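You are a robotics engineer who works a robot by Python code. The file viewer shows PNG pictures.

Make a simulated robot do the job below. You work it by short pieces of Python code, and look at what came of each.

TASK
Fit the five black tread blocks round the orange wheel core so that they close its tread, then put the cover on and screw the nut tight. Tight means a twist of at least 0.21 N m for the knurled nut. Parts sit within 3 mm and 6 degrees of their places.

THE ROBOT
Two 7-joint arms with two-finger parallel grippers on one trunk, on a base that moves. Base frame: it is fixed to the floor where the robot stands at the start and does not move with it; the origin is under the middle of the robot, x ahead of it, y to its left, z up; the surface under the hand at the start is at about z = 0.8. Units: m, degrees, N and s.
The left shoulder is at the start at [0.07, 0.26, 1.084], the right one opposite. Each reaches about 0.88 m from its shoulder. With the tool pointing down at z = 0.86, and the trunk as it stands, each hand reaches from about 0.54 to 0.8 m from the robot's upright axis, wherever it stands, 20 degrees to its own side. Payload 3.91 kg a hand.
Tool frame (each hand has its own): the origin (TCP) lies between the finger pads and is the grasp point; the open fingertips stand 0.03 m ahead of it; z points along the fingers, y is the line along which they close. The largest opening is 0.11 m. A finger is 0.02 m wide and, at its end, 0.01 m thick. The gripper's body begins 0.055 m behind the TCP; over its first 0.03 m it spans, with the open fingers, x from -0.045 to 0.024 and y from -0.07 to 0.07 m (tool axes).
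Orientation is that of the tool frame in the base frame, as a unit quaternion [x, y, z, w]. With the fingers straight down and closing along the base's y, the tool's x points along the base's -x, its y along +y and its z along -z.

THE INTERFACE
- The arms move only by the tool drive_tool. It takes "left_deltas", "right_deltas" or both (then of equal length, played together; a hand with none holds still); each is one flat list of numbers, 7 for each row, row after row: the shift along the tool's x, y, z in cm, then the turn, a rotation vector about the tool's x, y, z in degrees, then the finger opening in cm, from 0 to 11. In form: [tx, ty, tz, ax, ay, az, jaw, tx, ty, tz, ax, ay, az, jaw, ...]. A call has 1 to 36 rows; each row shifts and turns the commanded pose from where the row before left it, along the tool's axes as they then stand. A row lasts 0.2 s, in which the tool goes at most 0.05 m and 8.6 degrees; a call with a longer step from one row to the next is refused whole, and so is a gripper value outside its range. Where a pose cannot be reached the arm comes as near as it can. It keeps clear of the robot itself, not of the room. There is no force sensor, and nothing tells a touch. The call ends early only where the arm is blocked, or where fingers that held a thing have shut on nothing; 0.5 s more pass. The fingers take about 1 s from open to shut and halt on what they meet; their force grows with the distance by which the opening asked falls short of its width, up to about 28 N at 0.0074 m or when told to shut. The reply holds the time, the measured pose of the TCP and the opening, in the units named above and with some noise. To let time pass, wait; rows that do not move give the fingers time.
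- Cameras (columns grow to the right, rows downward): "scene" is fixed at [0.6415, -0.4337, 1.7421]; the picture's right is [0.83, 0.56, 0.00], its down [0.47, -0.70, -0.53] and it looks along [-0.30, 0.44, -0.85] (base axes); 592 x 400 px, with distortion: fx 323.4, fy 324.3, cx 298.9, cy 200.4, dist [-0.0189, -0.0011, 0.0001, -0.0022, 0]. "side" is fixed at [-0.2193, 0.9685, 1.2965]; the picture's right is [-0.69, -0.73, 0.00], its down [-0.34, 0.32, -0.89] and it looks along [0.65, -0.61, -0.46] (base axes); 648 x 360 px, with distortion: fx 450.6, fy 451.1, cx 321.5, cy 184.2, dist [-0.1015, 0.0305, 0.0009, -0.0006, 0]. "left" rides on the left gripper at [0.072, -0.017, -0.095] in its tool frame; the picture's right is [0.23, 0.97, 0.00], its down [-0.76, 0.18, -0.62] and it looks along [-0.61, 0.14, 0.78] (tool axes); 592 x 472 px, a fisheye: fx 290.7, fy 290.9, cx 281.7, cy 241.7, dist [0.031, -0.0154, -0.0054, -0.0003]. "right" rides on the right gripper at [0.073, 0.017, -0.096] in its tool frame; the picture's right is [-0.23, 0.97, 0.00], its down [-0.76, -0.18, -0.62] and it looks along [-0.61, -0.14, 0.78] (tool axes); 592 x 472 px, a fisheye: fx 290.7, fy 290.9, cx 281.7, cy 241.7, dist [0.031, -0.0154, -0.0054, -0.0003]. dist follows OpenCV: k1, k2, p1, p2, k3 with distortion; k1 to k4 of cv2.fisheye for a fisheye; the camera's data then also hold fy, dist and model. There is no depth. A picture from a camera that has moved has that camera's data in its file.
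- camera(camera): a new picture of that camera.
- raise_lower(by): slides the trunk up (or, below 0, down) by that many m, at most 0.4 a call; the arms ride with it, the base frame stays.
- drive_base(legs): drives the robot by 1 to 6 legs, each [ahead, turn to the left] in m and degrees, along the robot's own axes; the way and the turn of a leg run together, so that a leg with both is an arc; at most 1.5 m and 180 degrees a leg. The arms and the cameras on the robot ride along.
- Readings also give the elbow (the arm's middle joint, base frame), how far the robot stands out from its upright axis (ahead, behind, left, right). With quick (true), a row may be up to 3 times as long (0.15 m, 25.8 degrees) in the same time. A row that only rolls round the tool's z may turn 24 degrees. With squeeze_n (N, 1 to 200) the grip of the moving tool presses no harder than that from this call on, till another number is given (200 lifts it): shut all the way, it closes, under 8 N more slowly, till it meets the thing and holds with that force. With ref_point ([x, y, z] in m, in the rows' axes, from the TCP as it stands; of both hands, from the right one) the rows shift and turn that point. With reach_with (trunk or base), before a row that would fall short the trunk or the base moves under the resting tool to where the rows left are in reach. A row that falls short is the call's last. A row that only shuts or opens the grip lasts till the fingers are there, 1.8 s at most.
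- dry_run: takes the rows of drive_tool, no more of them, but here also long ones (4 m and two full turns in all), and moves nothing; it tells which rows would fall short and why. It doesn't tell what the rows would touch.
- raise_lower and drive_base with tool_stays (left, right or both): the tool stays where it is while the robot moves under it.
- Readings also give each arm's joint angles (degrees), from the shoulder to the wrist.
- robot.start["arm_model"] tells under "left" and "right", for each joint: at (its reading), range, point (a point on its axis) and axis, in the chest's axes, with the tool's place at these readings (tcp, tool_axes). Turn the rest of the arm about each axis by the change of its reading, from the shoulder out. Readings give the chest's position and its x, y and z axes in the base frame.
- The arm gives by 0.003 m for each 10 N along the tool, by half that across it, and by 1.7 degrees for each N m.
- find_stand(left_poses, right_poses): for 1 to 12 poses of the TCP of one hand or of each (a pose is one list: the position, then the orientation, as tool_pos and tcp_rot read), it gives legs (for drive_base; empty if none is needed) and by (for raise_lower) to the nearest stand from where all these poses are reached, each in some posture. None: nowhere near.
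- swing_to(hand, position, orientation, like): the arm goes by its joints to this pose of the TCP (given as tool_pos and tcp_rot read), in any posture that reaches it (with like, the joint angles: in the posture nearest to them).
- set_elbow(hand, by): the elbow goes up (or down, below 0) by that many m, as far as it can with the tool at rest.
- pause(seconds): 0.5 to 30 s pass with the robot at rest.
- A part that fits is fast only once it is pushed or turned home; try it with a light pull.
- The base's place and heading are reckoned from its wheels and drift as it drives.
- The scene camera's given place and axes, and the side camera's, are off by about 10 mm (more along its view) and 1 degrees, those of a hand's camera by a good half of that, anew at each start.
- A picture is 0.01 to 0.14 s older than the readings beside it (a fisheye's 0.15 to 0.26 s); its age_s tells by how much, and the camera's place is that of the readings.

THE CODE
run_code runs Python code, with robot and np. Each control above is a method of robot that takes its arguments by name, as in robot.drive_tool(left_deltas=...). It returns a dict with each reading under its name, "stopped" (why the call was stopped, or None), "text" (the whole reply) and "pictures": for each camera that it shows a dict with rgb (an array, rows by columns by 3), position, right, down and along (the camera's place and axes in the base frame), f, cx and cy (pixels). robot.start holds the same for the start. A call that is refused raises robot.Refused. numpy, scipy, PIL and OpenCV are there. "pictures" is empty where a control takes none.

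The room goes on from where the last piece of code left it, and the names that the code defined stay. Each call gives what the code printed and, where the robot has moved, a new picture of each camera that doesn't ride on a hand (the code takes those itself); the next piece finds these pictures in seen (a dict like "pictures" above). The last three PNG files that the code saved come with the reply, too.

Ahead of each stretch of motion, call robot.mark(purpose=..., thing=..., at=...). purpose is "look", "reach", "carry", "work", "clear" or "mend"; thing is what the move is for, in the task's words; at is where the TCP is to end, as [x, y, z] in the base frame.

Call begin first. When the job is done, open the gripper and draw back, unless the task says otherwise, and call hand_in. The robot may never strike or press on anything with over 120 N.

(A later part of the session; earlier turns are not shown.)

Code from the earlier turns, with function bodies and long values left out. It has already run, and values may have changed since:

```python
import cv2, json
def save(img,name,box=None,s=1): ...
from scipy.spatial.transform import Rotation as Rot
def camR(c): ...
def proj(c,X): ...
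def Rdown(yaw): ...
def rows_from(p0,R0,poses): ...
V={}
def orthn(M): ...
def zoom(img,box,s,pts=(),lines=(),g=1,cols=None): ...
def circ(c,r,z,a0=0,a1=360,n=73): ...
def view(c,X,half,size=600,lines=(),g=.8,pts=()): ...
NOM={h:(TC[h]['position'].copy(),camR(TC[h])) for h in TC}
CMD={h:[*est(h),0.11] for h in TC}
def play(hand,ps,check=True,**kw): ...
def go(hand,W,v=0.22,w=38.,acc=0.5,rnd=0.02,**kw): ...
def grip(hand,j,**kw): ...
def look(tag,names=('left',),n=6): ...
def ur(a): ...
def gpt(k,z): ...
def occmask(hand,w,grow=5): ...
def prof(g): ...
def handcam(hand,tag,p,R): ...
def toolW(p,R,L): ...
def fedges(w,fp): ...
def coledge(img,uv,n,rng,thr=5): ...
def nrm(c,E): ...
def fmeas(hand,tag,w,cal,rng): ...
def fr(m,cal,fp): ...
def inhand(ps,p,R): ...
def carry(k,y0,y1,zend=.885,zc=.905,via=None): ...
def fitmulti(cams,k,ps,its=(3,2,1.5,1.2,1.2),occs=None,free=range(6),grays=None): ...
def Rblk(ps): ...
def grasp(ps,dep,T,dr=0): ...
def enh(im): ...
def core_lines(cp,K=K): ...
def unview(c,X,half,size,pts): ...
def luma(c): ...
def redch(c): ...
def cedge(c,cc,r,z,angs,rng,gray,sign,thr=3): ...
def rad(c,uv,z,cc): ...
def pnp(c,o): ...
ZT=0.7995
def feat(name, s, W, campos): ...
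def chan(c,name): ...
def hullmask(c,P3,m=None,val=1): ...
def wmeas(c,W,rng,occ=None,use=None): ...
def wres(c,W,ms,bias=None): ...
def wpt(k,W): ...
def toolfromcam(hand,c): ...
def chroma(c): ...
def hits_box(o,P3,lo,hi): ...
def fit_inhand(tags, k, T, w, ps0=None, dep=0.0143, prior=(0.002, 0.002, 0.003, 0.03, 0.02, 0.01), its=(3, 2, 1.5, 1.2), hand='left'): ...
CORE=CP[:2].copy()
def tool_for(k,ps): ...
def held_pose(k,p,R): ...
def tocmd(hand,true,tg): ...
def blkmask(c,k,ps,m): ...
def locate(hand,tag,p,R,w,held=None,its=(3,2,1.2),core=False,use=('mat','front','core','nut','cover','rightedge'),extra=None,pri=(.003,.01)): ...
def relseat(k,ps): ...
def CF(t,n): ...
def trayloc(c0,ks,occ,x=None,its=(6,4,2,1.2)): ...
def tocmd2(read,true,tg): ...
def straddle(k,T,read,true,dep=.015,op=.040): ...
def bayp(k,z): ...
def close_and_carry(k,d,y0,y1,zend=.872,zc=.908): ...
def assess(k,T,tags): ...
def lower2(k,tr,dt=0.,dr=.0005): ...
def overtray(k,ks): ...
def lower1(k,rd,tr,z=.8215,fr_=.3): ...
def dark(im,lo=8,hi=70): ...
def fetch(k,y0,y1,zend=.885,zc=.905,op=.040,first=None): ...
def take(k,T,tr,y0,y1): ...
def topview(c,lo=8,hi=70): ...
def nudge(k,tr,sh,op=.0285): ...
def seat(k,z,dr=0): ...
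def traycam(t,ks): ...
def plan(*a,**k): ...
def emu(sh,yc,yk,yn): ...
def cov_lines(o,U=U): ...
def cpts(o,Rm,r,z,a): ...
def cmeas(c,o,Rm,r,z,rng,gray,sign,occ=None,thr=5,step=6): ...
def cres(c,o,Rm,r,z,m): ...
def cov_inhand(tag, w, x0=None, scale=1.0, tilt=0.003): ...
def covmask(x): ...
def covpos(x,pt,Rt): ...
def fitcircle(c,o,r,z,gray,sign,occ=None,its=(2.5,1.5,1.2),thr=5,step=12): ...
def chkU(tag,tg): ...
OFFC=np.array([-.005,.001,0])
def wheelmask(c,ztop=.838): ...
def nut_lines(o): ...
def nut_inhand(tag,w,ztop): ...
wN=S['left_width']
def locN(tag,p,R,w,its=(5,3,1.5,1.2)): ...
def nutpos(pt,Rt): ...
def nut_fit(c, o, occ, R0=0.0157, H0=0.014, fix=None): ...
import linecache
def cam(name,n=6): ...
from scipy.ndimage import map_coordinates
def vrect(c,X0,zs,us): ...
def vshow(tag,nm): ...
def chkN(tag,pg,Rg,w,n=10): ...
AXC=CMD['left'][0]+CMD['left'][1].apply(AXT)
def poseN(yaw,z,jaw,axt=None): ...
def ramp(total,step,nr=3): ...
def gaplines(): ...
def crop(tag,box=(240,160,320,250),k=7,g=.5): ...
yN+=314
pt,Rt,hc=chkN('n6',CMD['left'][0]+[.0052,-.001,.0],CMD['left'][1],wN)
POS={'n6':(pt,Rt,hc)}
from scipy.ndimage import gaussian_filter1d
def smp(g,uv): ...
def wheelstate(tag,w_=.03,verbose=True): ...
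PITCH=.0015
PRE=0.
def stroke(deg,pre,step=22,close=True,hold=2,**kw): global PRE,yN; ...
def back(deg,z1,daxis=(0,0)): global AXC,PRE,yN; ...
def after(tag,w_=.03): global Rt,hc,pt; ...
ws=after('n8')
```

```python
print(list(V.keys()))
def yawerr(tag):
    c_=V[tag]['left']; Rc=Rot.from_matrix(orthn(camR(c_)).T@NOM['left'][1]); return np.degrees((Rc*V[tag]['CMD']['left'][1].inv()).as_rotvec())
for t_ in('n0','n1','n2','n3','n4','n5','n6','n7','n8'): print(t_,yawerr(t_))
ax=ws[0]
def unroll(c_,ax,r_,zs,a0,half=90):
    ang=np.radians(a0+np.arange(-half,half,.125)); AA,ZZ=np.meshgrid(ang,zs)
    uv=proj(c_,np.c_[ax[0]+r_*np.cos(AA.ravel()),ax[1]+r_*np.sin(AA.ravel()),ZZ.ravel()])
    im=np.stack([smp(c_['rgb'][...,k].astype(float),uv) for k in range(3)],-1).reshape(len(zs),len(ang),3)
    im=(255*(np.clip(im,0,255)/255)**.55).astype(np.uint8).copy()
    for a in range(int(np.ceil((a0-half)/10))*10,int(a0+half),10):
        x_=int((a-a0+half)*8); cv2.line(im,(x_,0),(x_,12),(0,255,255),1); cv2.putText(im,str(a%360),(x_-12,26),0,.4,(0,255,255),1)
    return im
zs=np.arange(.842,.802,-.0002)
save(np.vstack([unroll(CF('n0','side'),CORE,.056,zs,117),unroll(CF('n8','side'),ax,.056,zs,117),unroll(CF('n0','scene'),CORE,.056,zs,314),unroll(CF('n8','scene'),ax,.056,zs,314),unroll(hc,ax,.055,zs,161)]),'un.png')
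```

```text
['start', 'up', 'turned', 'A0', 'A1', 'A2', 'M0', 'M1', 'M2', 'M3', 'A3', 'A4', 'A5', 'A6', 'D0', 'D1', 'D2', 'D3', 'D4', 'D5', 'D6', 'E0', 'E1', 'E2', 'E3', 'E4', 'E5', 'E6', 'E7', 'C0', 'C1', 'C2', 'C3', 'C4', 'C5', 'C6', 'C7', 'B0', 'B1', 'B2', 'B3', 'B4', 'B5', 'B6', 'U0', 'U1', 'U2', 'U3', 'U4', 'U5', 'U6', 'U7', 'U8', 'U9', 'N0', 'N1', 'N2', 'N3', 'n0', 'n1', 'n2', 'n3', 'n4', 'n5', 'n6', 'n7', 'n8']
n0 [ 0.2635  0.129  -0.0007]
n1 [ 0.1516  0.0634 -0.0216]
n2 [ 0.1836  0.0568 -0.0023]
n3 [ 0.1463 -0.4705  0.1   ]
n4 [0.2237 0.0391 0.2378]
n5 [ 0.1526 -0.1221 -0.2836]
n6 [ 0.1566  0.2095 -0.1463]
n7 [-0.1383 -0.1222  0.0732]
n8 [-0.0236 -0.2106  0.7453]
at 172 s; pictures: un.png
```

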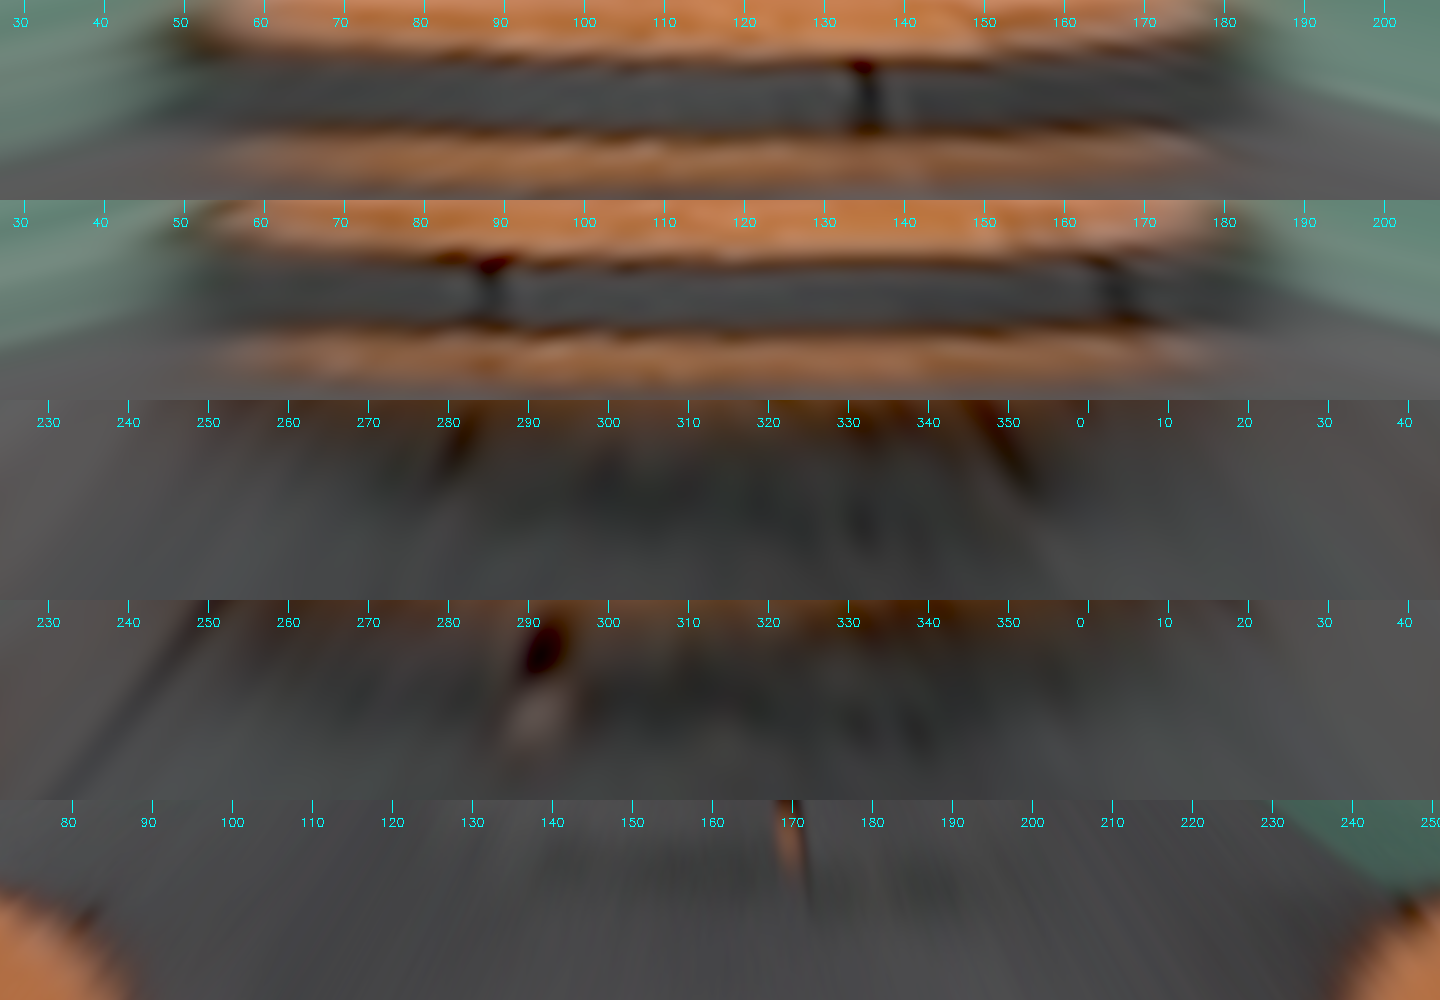

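```python
ims=[]
for t_ in('N0','N1','N2','N3','U8','U9'):
    print(t_,V[t_]['CMD']['left'][0],list(V[t_].keys()))
    ims.append(zoom(V[t_]['left']['rgb'],(200,90,360,250),3.5,g=.5))
save(np.vstack([np.hstack(ims[:3]),np.hstack(ims[3:])]),'old.png')
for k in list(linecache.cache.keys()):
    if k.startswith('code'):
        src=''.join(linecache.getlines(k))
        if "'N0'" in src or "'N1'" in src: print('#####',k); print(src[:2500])
```

```text
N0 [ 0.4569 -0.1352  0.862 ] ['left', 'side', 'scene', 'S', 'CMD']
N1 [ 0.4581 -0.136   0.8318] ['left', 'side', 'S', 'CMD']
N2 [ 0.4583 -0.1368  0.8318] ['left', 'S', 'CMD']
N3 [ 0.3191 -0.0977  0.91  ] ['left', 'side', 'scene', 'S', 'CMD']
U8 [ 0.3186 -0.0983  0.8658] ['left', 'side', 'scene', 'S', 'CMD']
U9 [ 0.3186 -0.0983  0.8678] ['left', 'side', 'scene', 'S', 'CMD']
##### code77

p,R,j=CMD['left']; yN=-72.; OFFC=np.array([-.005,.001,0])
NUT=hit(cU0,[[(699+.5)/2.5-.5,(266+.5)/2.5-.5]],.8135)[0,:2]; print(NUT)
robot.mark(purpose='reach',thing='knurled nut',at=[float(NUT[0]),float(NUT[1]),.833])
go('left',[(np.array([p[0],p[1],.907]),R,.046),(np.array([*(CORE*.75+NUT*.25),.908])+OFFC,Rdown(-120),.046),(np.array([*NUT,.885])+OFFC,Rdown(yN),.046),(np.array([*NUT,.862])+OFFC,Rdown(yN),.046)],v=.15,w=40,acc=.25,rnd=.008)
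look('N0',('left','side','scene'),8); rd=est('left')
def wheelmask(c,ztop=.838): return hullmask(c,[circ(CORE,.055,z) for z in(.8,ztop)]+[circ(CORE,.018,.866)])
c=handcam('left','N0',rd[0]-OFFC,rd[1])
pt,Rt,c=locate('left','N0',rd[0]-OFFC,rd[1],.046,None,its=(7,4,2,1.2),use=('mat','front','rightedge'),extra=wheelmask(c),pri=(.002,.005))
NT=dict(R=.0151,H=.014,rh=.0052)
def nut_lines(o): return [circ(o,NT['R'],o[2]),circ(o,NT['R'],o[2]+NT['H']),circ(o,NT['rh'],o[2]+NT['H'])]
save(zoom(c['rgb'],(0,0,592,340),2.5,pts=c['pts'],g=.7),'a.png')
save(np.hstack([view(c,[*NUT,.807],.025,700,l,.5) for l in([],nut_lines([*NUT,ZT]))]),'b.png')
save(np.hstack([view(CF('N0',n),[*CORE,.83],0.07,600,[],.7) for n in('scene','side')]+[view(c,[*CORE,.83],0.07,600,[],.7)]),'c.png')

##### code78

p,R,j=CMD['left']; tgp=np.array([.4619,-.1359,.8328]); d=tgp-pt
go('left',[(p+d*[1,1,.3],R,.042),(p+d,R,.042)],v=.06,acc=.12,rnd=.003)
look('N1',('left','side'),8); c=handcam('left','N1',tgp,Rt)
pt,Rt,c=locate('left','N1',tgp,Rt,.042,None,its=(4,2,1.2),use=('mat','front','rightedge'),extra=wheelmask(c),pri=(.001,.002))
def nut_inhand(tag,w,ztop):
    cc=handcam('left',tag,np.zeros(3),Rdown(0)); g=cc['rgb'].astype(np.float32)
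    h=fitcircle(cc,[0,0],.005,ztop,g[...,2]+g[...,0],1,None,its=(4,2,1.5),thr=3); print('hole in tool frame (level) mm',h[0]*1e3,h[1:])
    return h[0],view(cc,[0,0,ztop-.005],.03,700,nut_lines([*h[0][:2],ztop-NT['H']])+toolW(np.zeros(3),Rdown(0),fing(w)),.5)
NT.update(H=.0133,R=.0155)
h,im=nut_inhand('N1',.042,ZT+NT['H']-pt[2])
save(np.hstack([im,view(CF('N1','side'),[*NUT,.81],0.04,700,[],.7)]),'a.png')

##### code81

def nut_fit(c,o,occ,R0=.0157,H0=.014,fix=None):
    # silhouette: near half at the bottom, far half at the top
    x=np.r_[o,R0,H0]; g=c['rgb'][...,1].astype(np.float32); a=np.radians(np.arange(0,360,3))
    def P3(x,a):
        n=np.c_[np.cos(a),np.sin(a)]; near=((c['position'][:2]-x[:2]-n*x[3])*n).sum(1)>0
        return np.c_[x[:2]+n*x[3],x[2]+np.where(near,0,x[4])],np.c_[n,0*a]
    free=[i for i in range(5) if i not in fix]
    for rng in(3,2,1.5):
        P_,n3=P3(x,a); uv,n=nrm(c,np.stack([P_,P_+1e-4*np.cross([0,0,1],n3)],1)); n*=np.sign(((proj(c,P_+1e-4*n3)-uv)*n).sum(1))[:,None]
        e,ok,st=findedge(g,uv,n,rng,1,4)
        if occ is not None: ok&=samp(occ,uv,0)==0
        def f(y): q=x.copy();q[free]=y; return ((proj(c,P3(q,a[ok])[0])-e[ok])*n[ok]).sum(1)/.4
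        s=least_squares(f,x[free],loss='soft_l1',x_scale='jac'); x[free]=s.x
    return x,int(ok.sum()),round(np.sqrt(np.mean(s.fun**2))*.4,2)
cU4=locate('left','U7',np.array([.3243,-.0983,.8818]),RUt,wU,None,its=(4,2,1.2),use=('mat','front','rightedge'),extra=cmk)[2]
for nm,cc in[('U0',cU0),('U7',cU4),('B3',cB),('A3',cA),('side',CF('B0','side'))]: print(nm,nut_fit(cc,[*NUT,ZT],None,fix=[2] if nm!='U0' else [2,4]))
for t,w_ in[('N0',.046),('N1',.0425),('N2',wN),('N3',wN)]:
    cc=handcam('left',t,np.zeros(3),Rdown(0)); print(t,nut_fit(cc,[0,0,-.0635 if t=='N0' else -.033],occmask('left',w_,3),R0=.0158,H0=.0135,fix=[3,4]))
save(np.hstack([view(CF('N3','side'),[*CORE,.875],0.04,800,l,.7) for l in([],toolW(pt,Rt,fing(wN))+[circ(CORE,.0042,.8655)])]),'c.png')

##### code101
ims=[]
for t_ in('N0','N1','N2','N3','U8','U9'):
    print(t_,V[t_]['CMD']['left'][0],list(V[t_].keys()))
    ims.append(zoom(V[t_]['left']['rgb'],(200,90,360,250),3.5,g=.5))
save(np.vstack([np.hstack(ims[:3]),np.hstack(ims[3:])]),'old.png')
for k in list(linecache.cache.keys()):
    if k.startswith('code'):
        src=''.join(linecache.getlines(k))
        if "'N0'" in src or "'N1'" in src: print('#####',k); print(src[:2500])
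at 172 s; pictures: old.png
```

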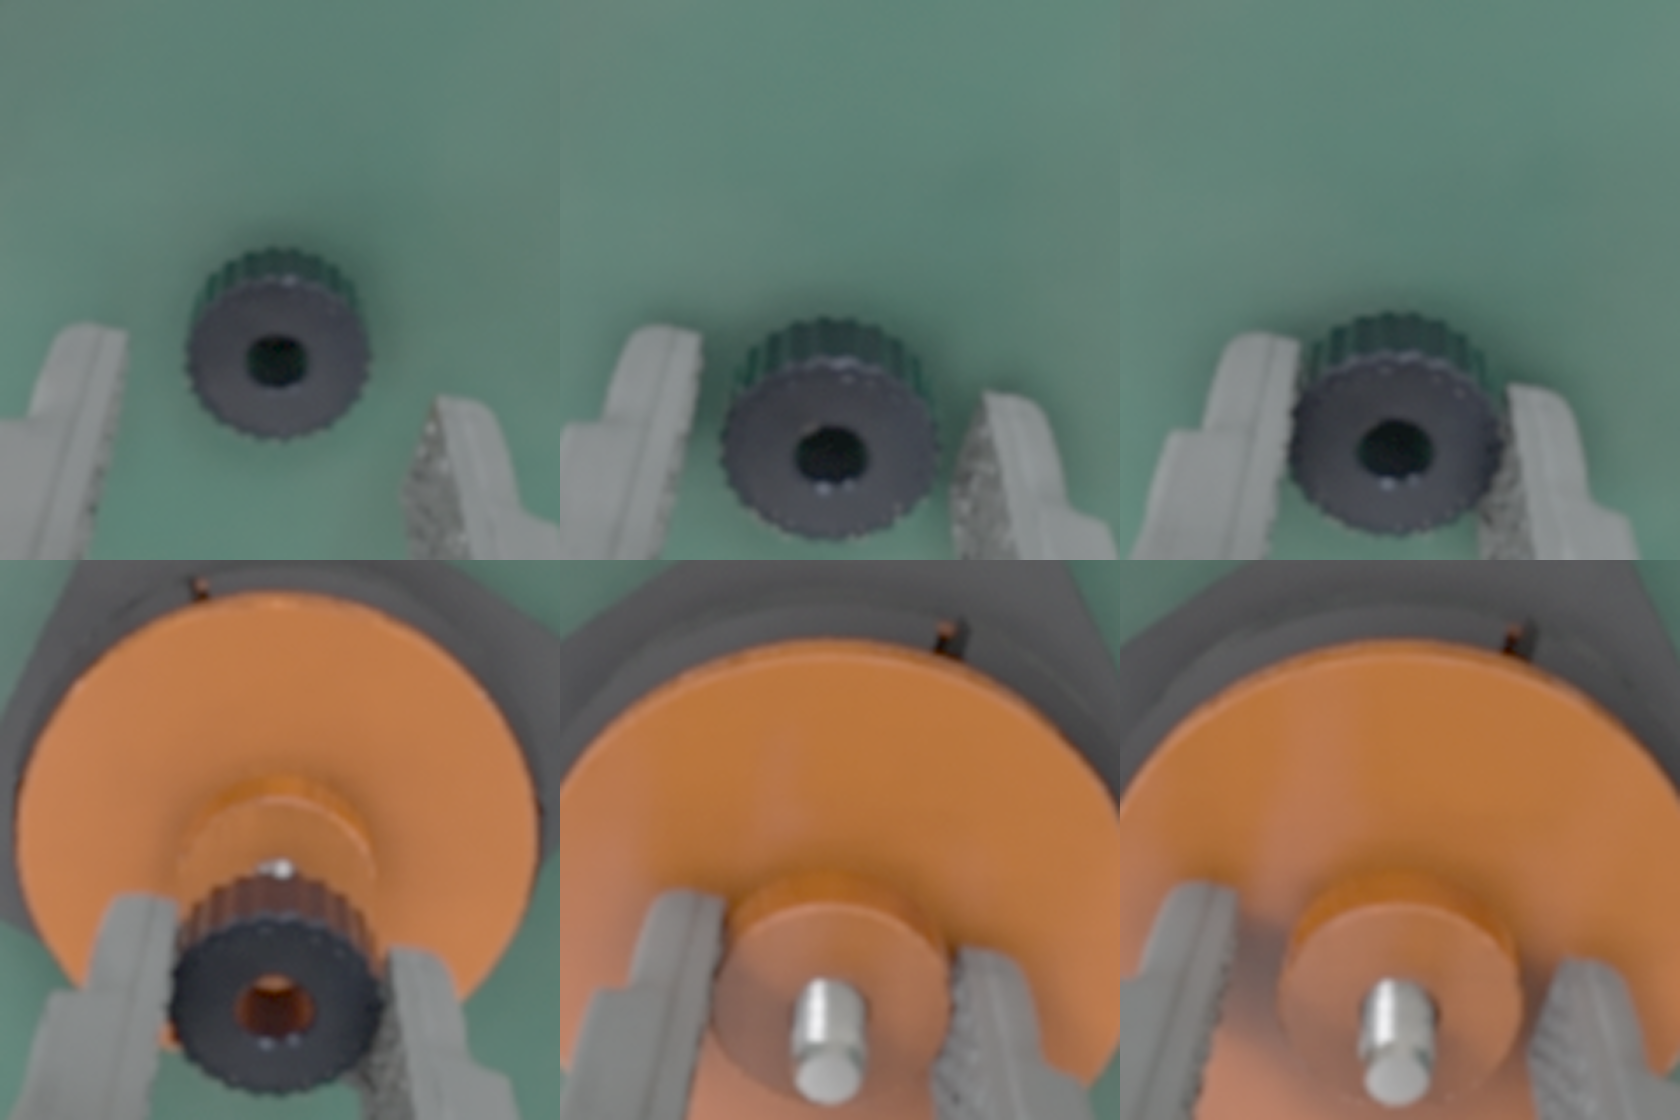

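```python
q=(np.array([.4619,-.1359,.8328]),Rdown(-72))
for i in range(2):
    c_=handcam('left','N2',*q[:2]); q=locate('left','N2',q[0],q[1],wN,None,its=(4,2,1.2),use=('mat','front','rightedge'),extra=wheelmask(c_),pri=(.002,.005))
print('ZT',ZT,'TCP over bench when nut lay on it',q[0][2]-ZT,' -> nut top over its seat',q[0][2]-ZT-(POS['n2'][0][2]-.8704))
q=(V['U9']['CMD']['left'][0]-OFFC,V['U9']['CMD']['left'][1])
for i in range(2):
    c_=handcam('left','U9',*q[:2]); q=locate('left','U9',q[0],q[1],.046,None,its=(5,3,1.5,1.2),use=('mat','front','rightedge'),extra=wheelmask(c_),pri=(.002,.005))
c_=q[2]; rgb=c_['rgb'].astype(np.float32); lum=rgb@np.array([.3,.59,.11],np.float32)
x_,n_,e_=fitcircle(c_,np.array([*CORE[:2],0]),.0497,.837,lum,-1,occmask('left',.046),its=(5,3,1.5,1.2),thr=3,step=5); print(x_,n_,e_)
save(np.hstack([view(c_,[*x_[:2],.85],.024,560,l,.6) for l in([], [circ(x_,.0174,.848),circ(x_,.004,.866)],[circ(x_,.0178,.850),circ(x_,.004,.866)])]),'boss.png')
```

```text
located [ 0.463  -0.1367  0.8329] d mm [ 1.11 -0.75  0.13] deg [-0.05  0.01  0.05] core mm [0. 0.] [('mat', 18, 0.07), ('rightedge', 3, 0.0)]
located [ 0.463  -0.1367  0.8328] d mm [-0.02 -0.08 -0.16] deg [0.   0.02 0.01] core mm [0. 0.] [('mat', 18, 0.07), ('rightedge', 3, 0.04)]
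ZT 0.7995 TCP over bench when nut lay on it 0.03326929243605792  -> nut top over its seat 0.015859185765242034
located [ 0.3235 -0.0978  0.8694] d mm [-0.15  1.46  1.67] deg [-0.26 -0.27 -0.24] core mm [0. 0.] [('mat', 37, 0.32), ('front', 13, 0.36), ('rightedge', 14, 0.14)]
located [ 0.3235 -0.0978  0.8694] d mm [ 0.01  0.01 -0.03] deg [-0.02 -0.    0.02] core mm [0. 0.] [('mat', 38, 0.33), ('front', 13, 0.39), ('rightedge', 14, 0.13)]
[ 0.324  -0.0992  0.0505] 51 0.29
at 172 s; pictures: boss.png
```

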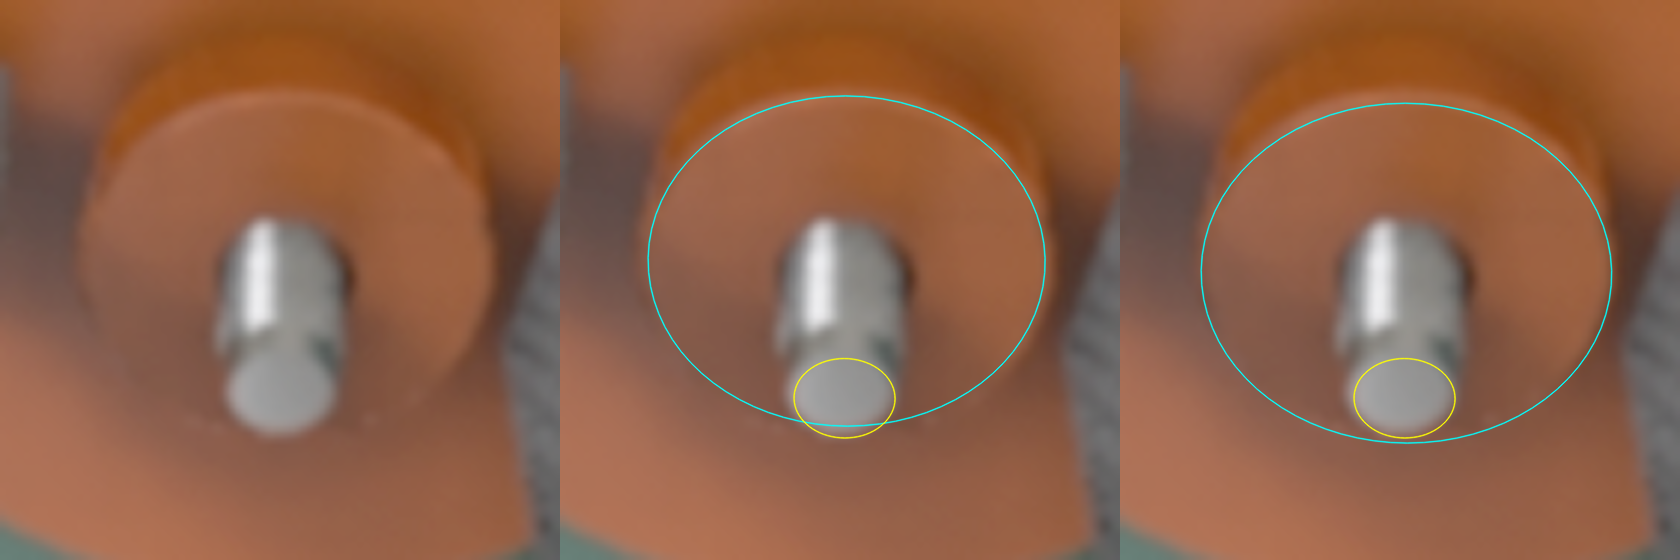

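```python
z0=CMD['left'][0][2]; zu=.8868; deg=114
robot.mark(purpose='mend',thing='turn the wheel back on its mat, with a light pull on the nut',at=[float(a) for a in poseN(yN+deg,.8832,0)[0]])
ps=[poseN(yN,z0+(zu-z0)*a,0.) for a in(.35,.8,1)]+[poseN(yN+deg*a,zu,0.) for a in ramp(deg,17,2)]+[poseN(yN+deg,zu+(.8832-zu)*a,0.) for a in(.4,.8,1,1)]
yN+=deg; PRE=.0003
r=play('left',ps)
ws=after('n9'); print(yawerr('n9'))
save(np.hstack([crop('n7'),crop('n8'),crop('n9')]),'cmp.png')
save(np.vstack([unroll(CF('n0','side'),CORE,.055,zs,117),unroll(CF('n8','side'),ax,.055,zs,117),unroll(CF('n9','side'),ws[0],.055,zs,117)]),'un.png')
```

```text
left meas [ 0.3215 -0.0985  0.8835] cmd [ 0.3198 -0.0977  0.8832] diff mm [ 1.7 -0.8  0.3] rot [ 0.25  0.07 -0.16] w 0.031 [59.5, 1.5, -119.9, 110.5, -72.6, -38.8, -47.2] t 175.2 chest 1.4125 None
located [ 0.3246 -0.1015  0.8834] d mm [ 0.22 -2.77 -0.1 ] deg [-0.13  0.2  -0.21] core mm [0. 0.] [('mat', 31, 0.21), ('front', 17, 0.39)]
located [ 0.3247 -0.1014  0.8833] d mm [ 0.14  0.02 -0.08] deg [-0.01  0.08  0.01] core mm [0. 0.] [('mat', 30, 0.21), ('front', 17, 0.38)]
cmd-true mm [-4.8652  3.7483 -0.1284] rot err [-0.1383  0.2806 -0.2008]
n9 axis [ 0.3244 -0.1037] R 0.0501 51 0.37 nut top 0.8657 bot 0.8473 stud 0.8671 boss 0.8483 | top-stud -1.35 gap -1.05 [240.1, 284.3, 319.1]
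[ 0.0581  0.0618 -0.0289]
at 175 s; pictures: scene, side, n9.png, cmp.png, un.png
```

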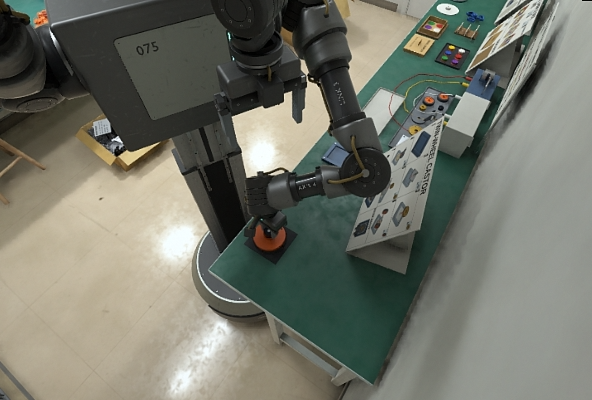

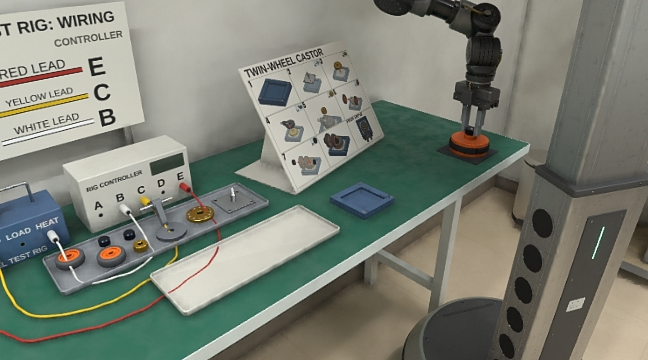

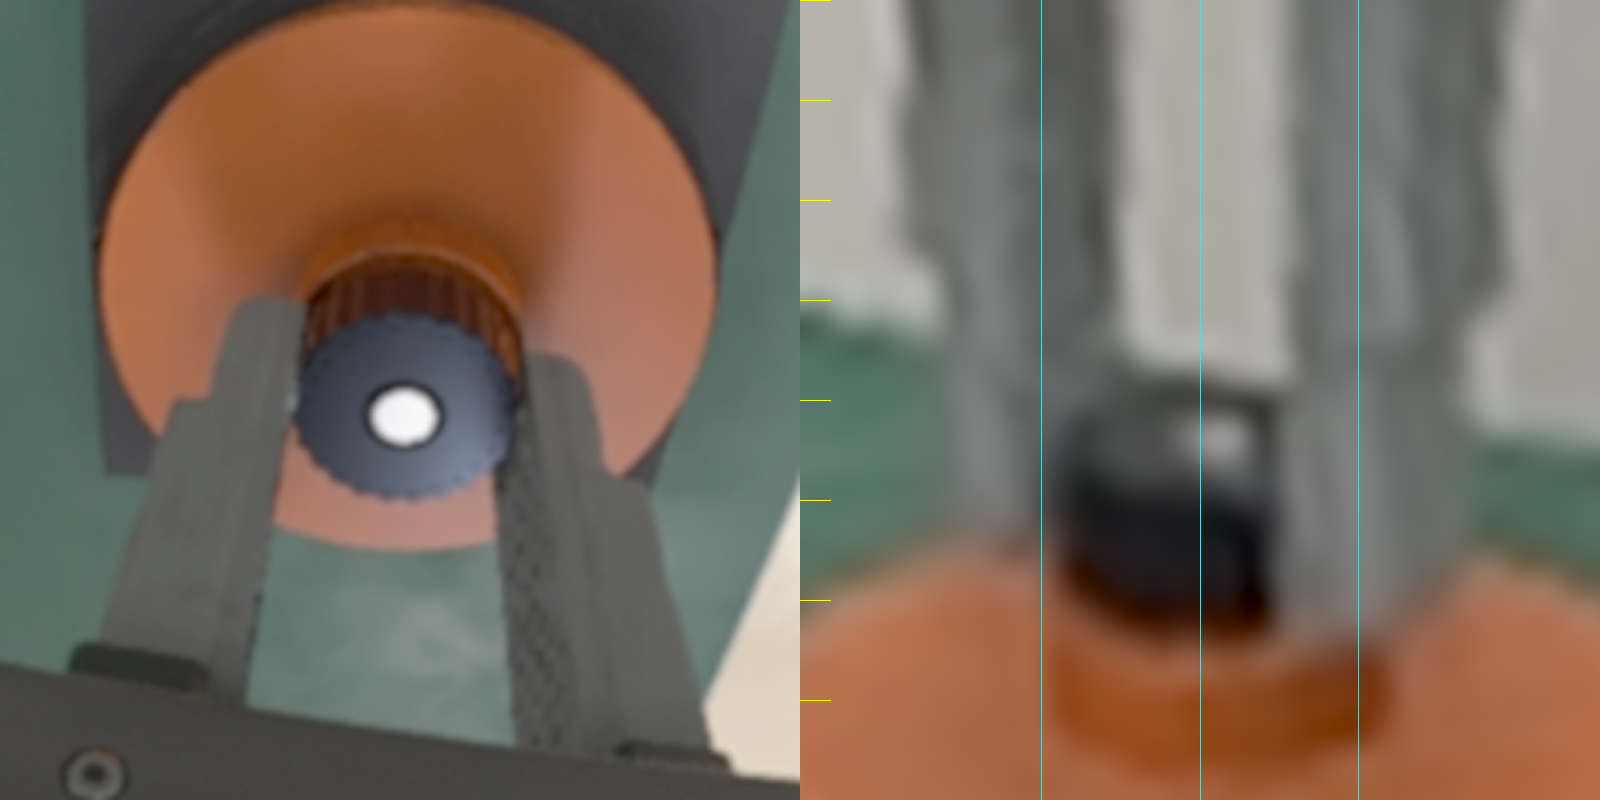

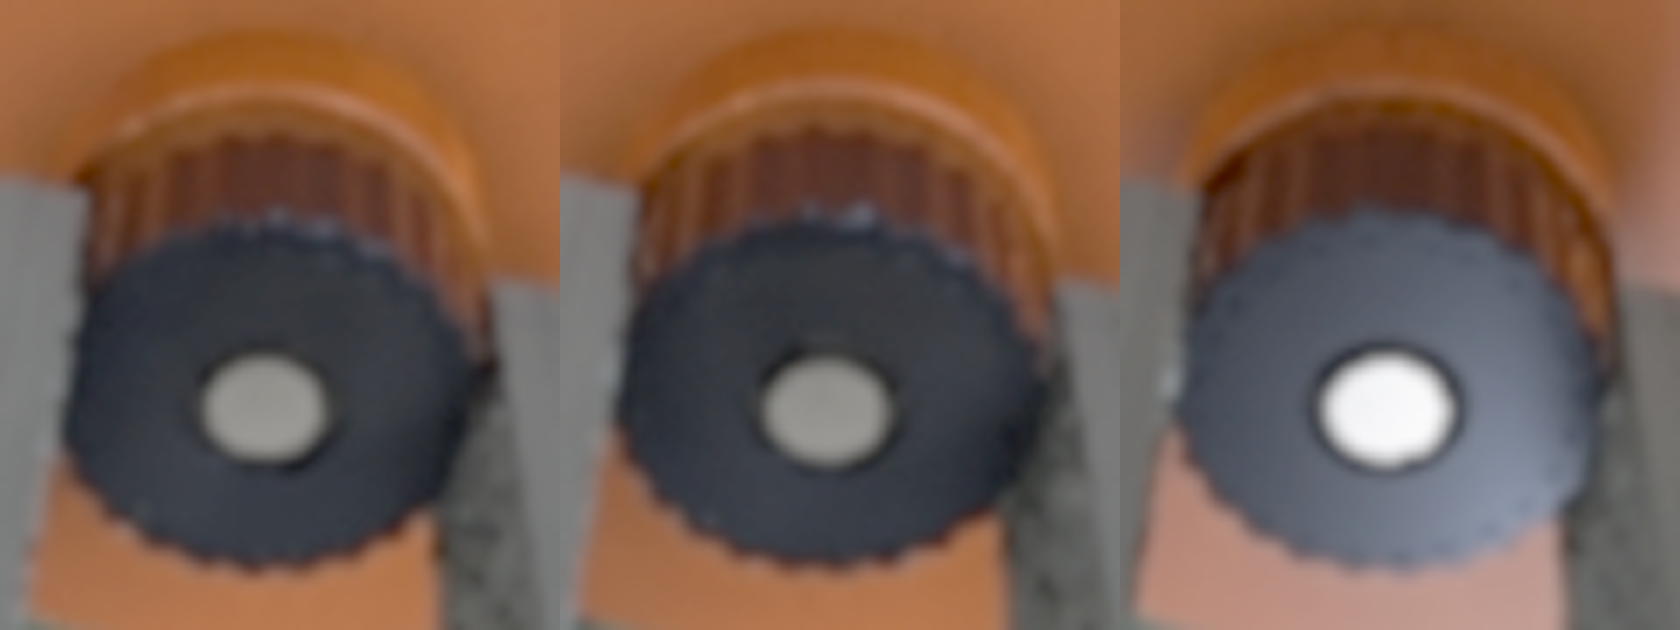

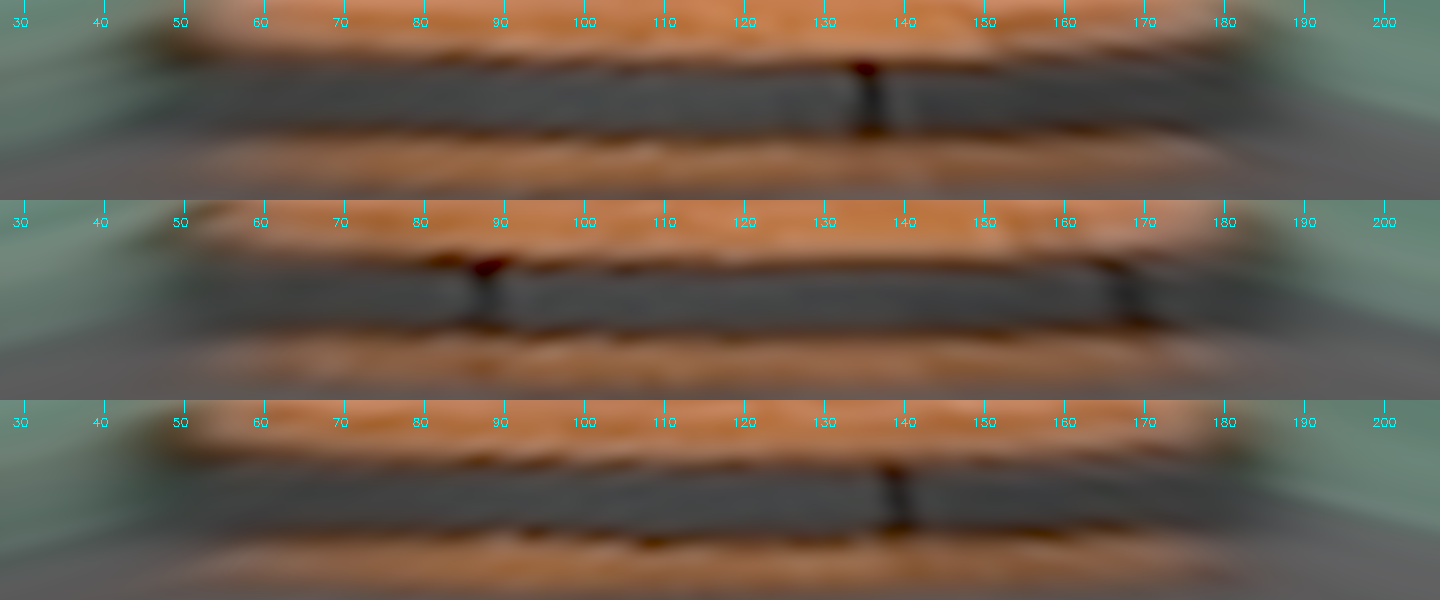

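```python
z0=CMD['left'][0][2]; zp=.8803; deg=13
robot.mark(purpose='work',thing='screw the knurled nut tight',at=[float(a) for a in poseN(yN-deg,zp,0)[0]])
ps=[poseN(yN,z0+(zp-z0)*a,0.) for a in(.5,1)]+[poseN(yN-deg*a,zp,0.) for a in ramp(deg,4,1)]
yN-=deg; PRE=.003
r=play('left',ps+[ps[-1]]*2)
ws=after('n10'); print(yawerr('n10'),'-> twist',yawerr('n10')[2]/1.7)
save(np.hstack([crop('n8'),crop('n9'),crop('n10')]),'cmp.png')
save(np.vstack([unroll(CF('n0','side'),CORE,.055,zs,117),unroll(CF('n9','side'),ws[0],.055,zs,117),unroll(CF('n10','side'),ws[0],.055,zs,117)]),'un.png')
```

```text
left meas [ 0.3213 -0.0991  0.8832] cmd [ 0.32   -0.0978  0.8803] diff mm [ 1.3 -1.3  2.9] rot [ 0.13 -0.19  0.77] w 0.0298 [60.3, 0.8, -121.2, 110.4, -71.3, -38.7, -58.9] t 177.2 chest 1.4124 None
located [ 0.3243 -0.1024  0.882 ] d mm [-0.23 -3.66 -1.33] deg [ 0.07 -0.2   0.69] core mm [0. 0.] [('mat', 31, 0.23), ('front', 18, 0.17)]
located [ 0.3242 -0.1025  0.882 ] d mm [-0.1  -0.03 -0.02] deg [ 0.03 -0.04 -0.  ] core mm [0. 0.] [('mat', 31, 0.23), ('front', 18, 0.17)]
cmd-true mm [-4.1667  4.6947 -1.6506] rot err [ 0.0962 -0.242   0.6866]
n10 axis [ 0.324  -0.1037] R 0.0502 54 0.3 nut top 0.8653 bot 0.8473 stud 0.8666 boss 0.8479 | top-stud -1.30 gap -0.60 [283.1]
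[ 0.1156 -0.1194  0.7706] -> twist 0.45326623605997723
at 177 s; pictures: scene, side, n10.png, cmp.png, un.png
```

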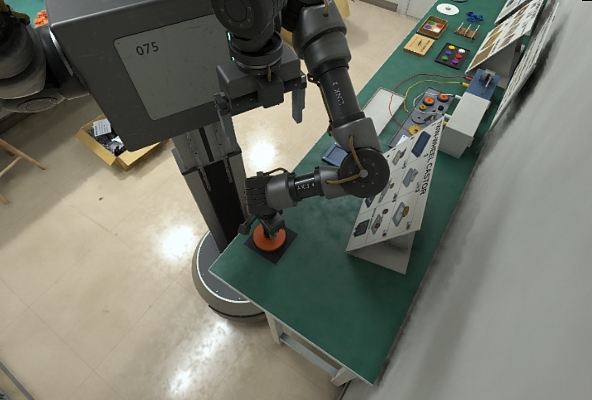

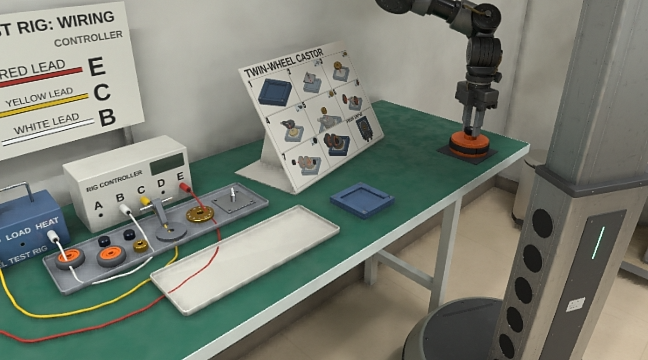

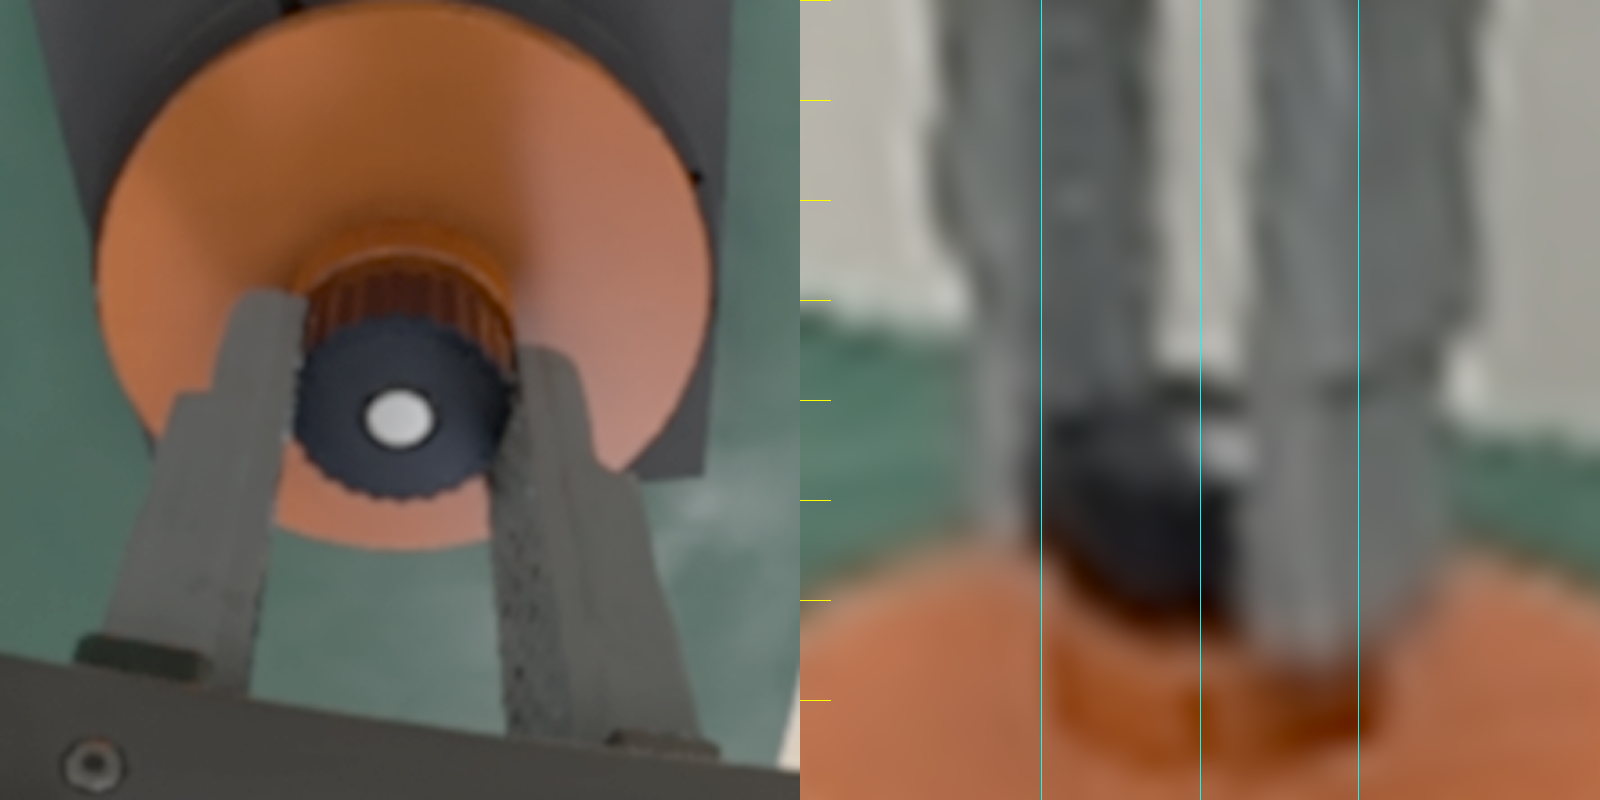

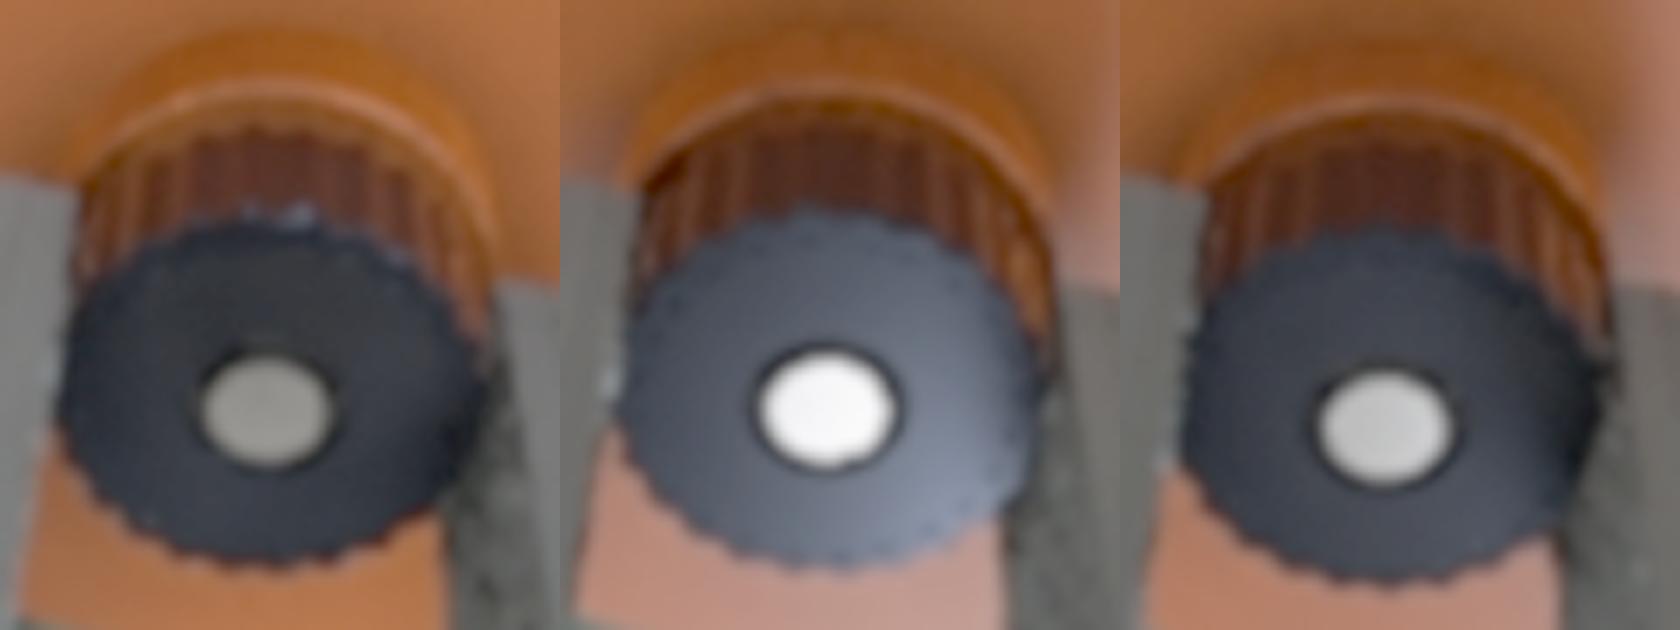

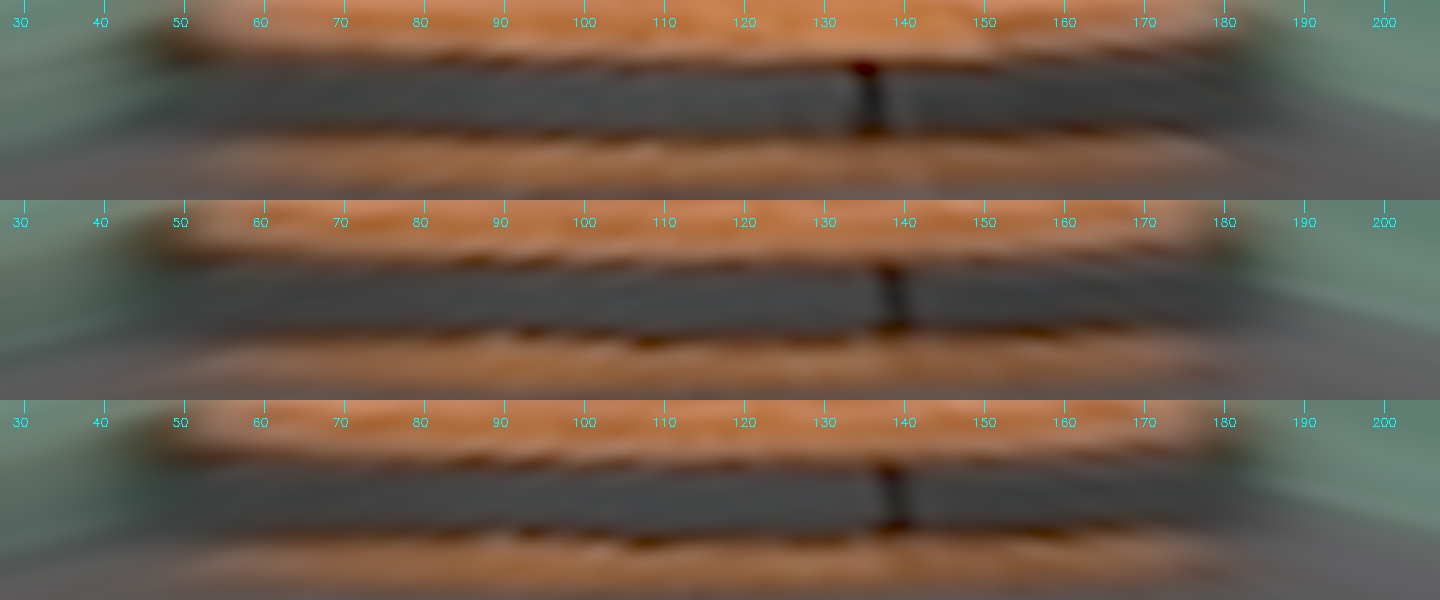

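```python
p0,R0,_=CMD['left']; pe=p0+[0.03,0.02,0.115]
W_=[(p0+[0,0,.045],R0,.075),(pe,R0,.11)]
print(robot.dry_run(left_deltas=rows_from(p0,R0,plan(p0,R0,.045,W_,.15,38,.3,.015)))['text'])
robot.mark(purpose='clear',thing='finished wheel',at=[float(a) for a in pe])
play('left',[(p0+[0,0,.002],R0,0.),(p0+[0,0,.002],R0,.05)],check=False); PRE=0
r=go('left',W_,v=.15,acc=.3,rnd=.015)
look('f',('left','side','scene'),10)
q=(pe-OFFC,R0)
for i in range(2):
    c_=handcam('left','f',*q[:2]); q=locate('left','f',q[0],q[1],.11,None,its=(6,3,1.5,1.2),use=('mat','front','rightedge'),extra=wheelmask(c_),pri=(.002,.005))
X=[.3235,-.102,.835]
save(np.hstack([view(q[2],X,.08,600,g=.6),view(CF('f','side'),X,.08,600,g=.7),view(CF('f','scene'),X,.08,600,g=.7)]),'final.png')
save(np.vstack([np.hstack([V[t_]['side']['rgb'],V[t_]['scene']['rgb'][:360]]) for t_ in('start','f')]),'before_after.png')
```

```text
every row is in reach
left meas [ 0.3203 -0.0987  0.8814] cmd [ 0.32   -0.0978  0.8823] diff mm [ 0.3 -0.9 -0.9] rot [ 0.13 -0.19  0.04] w 0.0499 [60.2, 0.8, -121.4, 110.4, -71.1, -38.7, -59.6] t 178.0 chest 1.4124 None
left meas [ 0.3501 -0.0774  0.9949] cmd [ 0.35   -0.0778  0.9953] diff mm [ 0.1  0.4 -0.4] rot [0.12 0.23 0.2 ] w 0.1078 [81.3, -1.2, -123.7, 132.1, -69.7, -28.4, -40.4] t 179.8 chest 1.4121 None
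located [ 0.3526 -0.0825  0.9957] d mm [-2.43 -3.77  0.44] deg [-0.02  0.   -0.06] core mm [0. 0.] [('mat', 46, 0.26), ('front', 18, 0.22)]
located [ 0.3524 -0.0829  0.9958] d mm [-0.16 -0.32  0.11] deg [ 0.08 -0.05 -0.04] core mm [0. 0.] [('mat', 44, 0.25), ('front', 18, 0.21)]
at 180 s; pictures: scene, side, final.png, before_after.png
```

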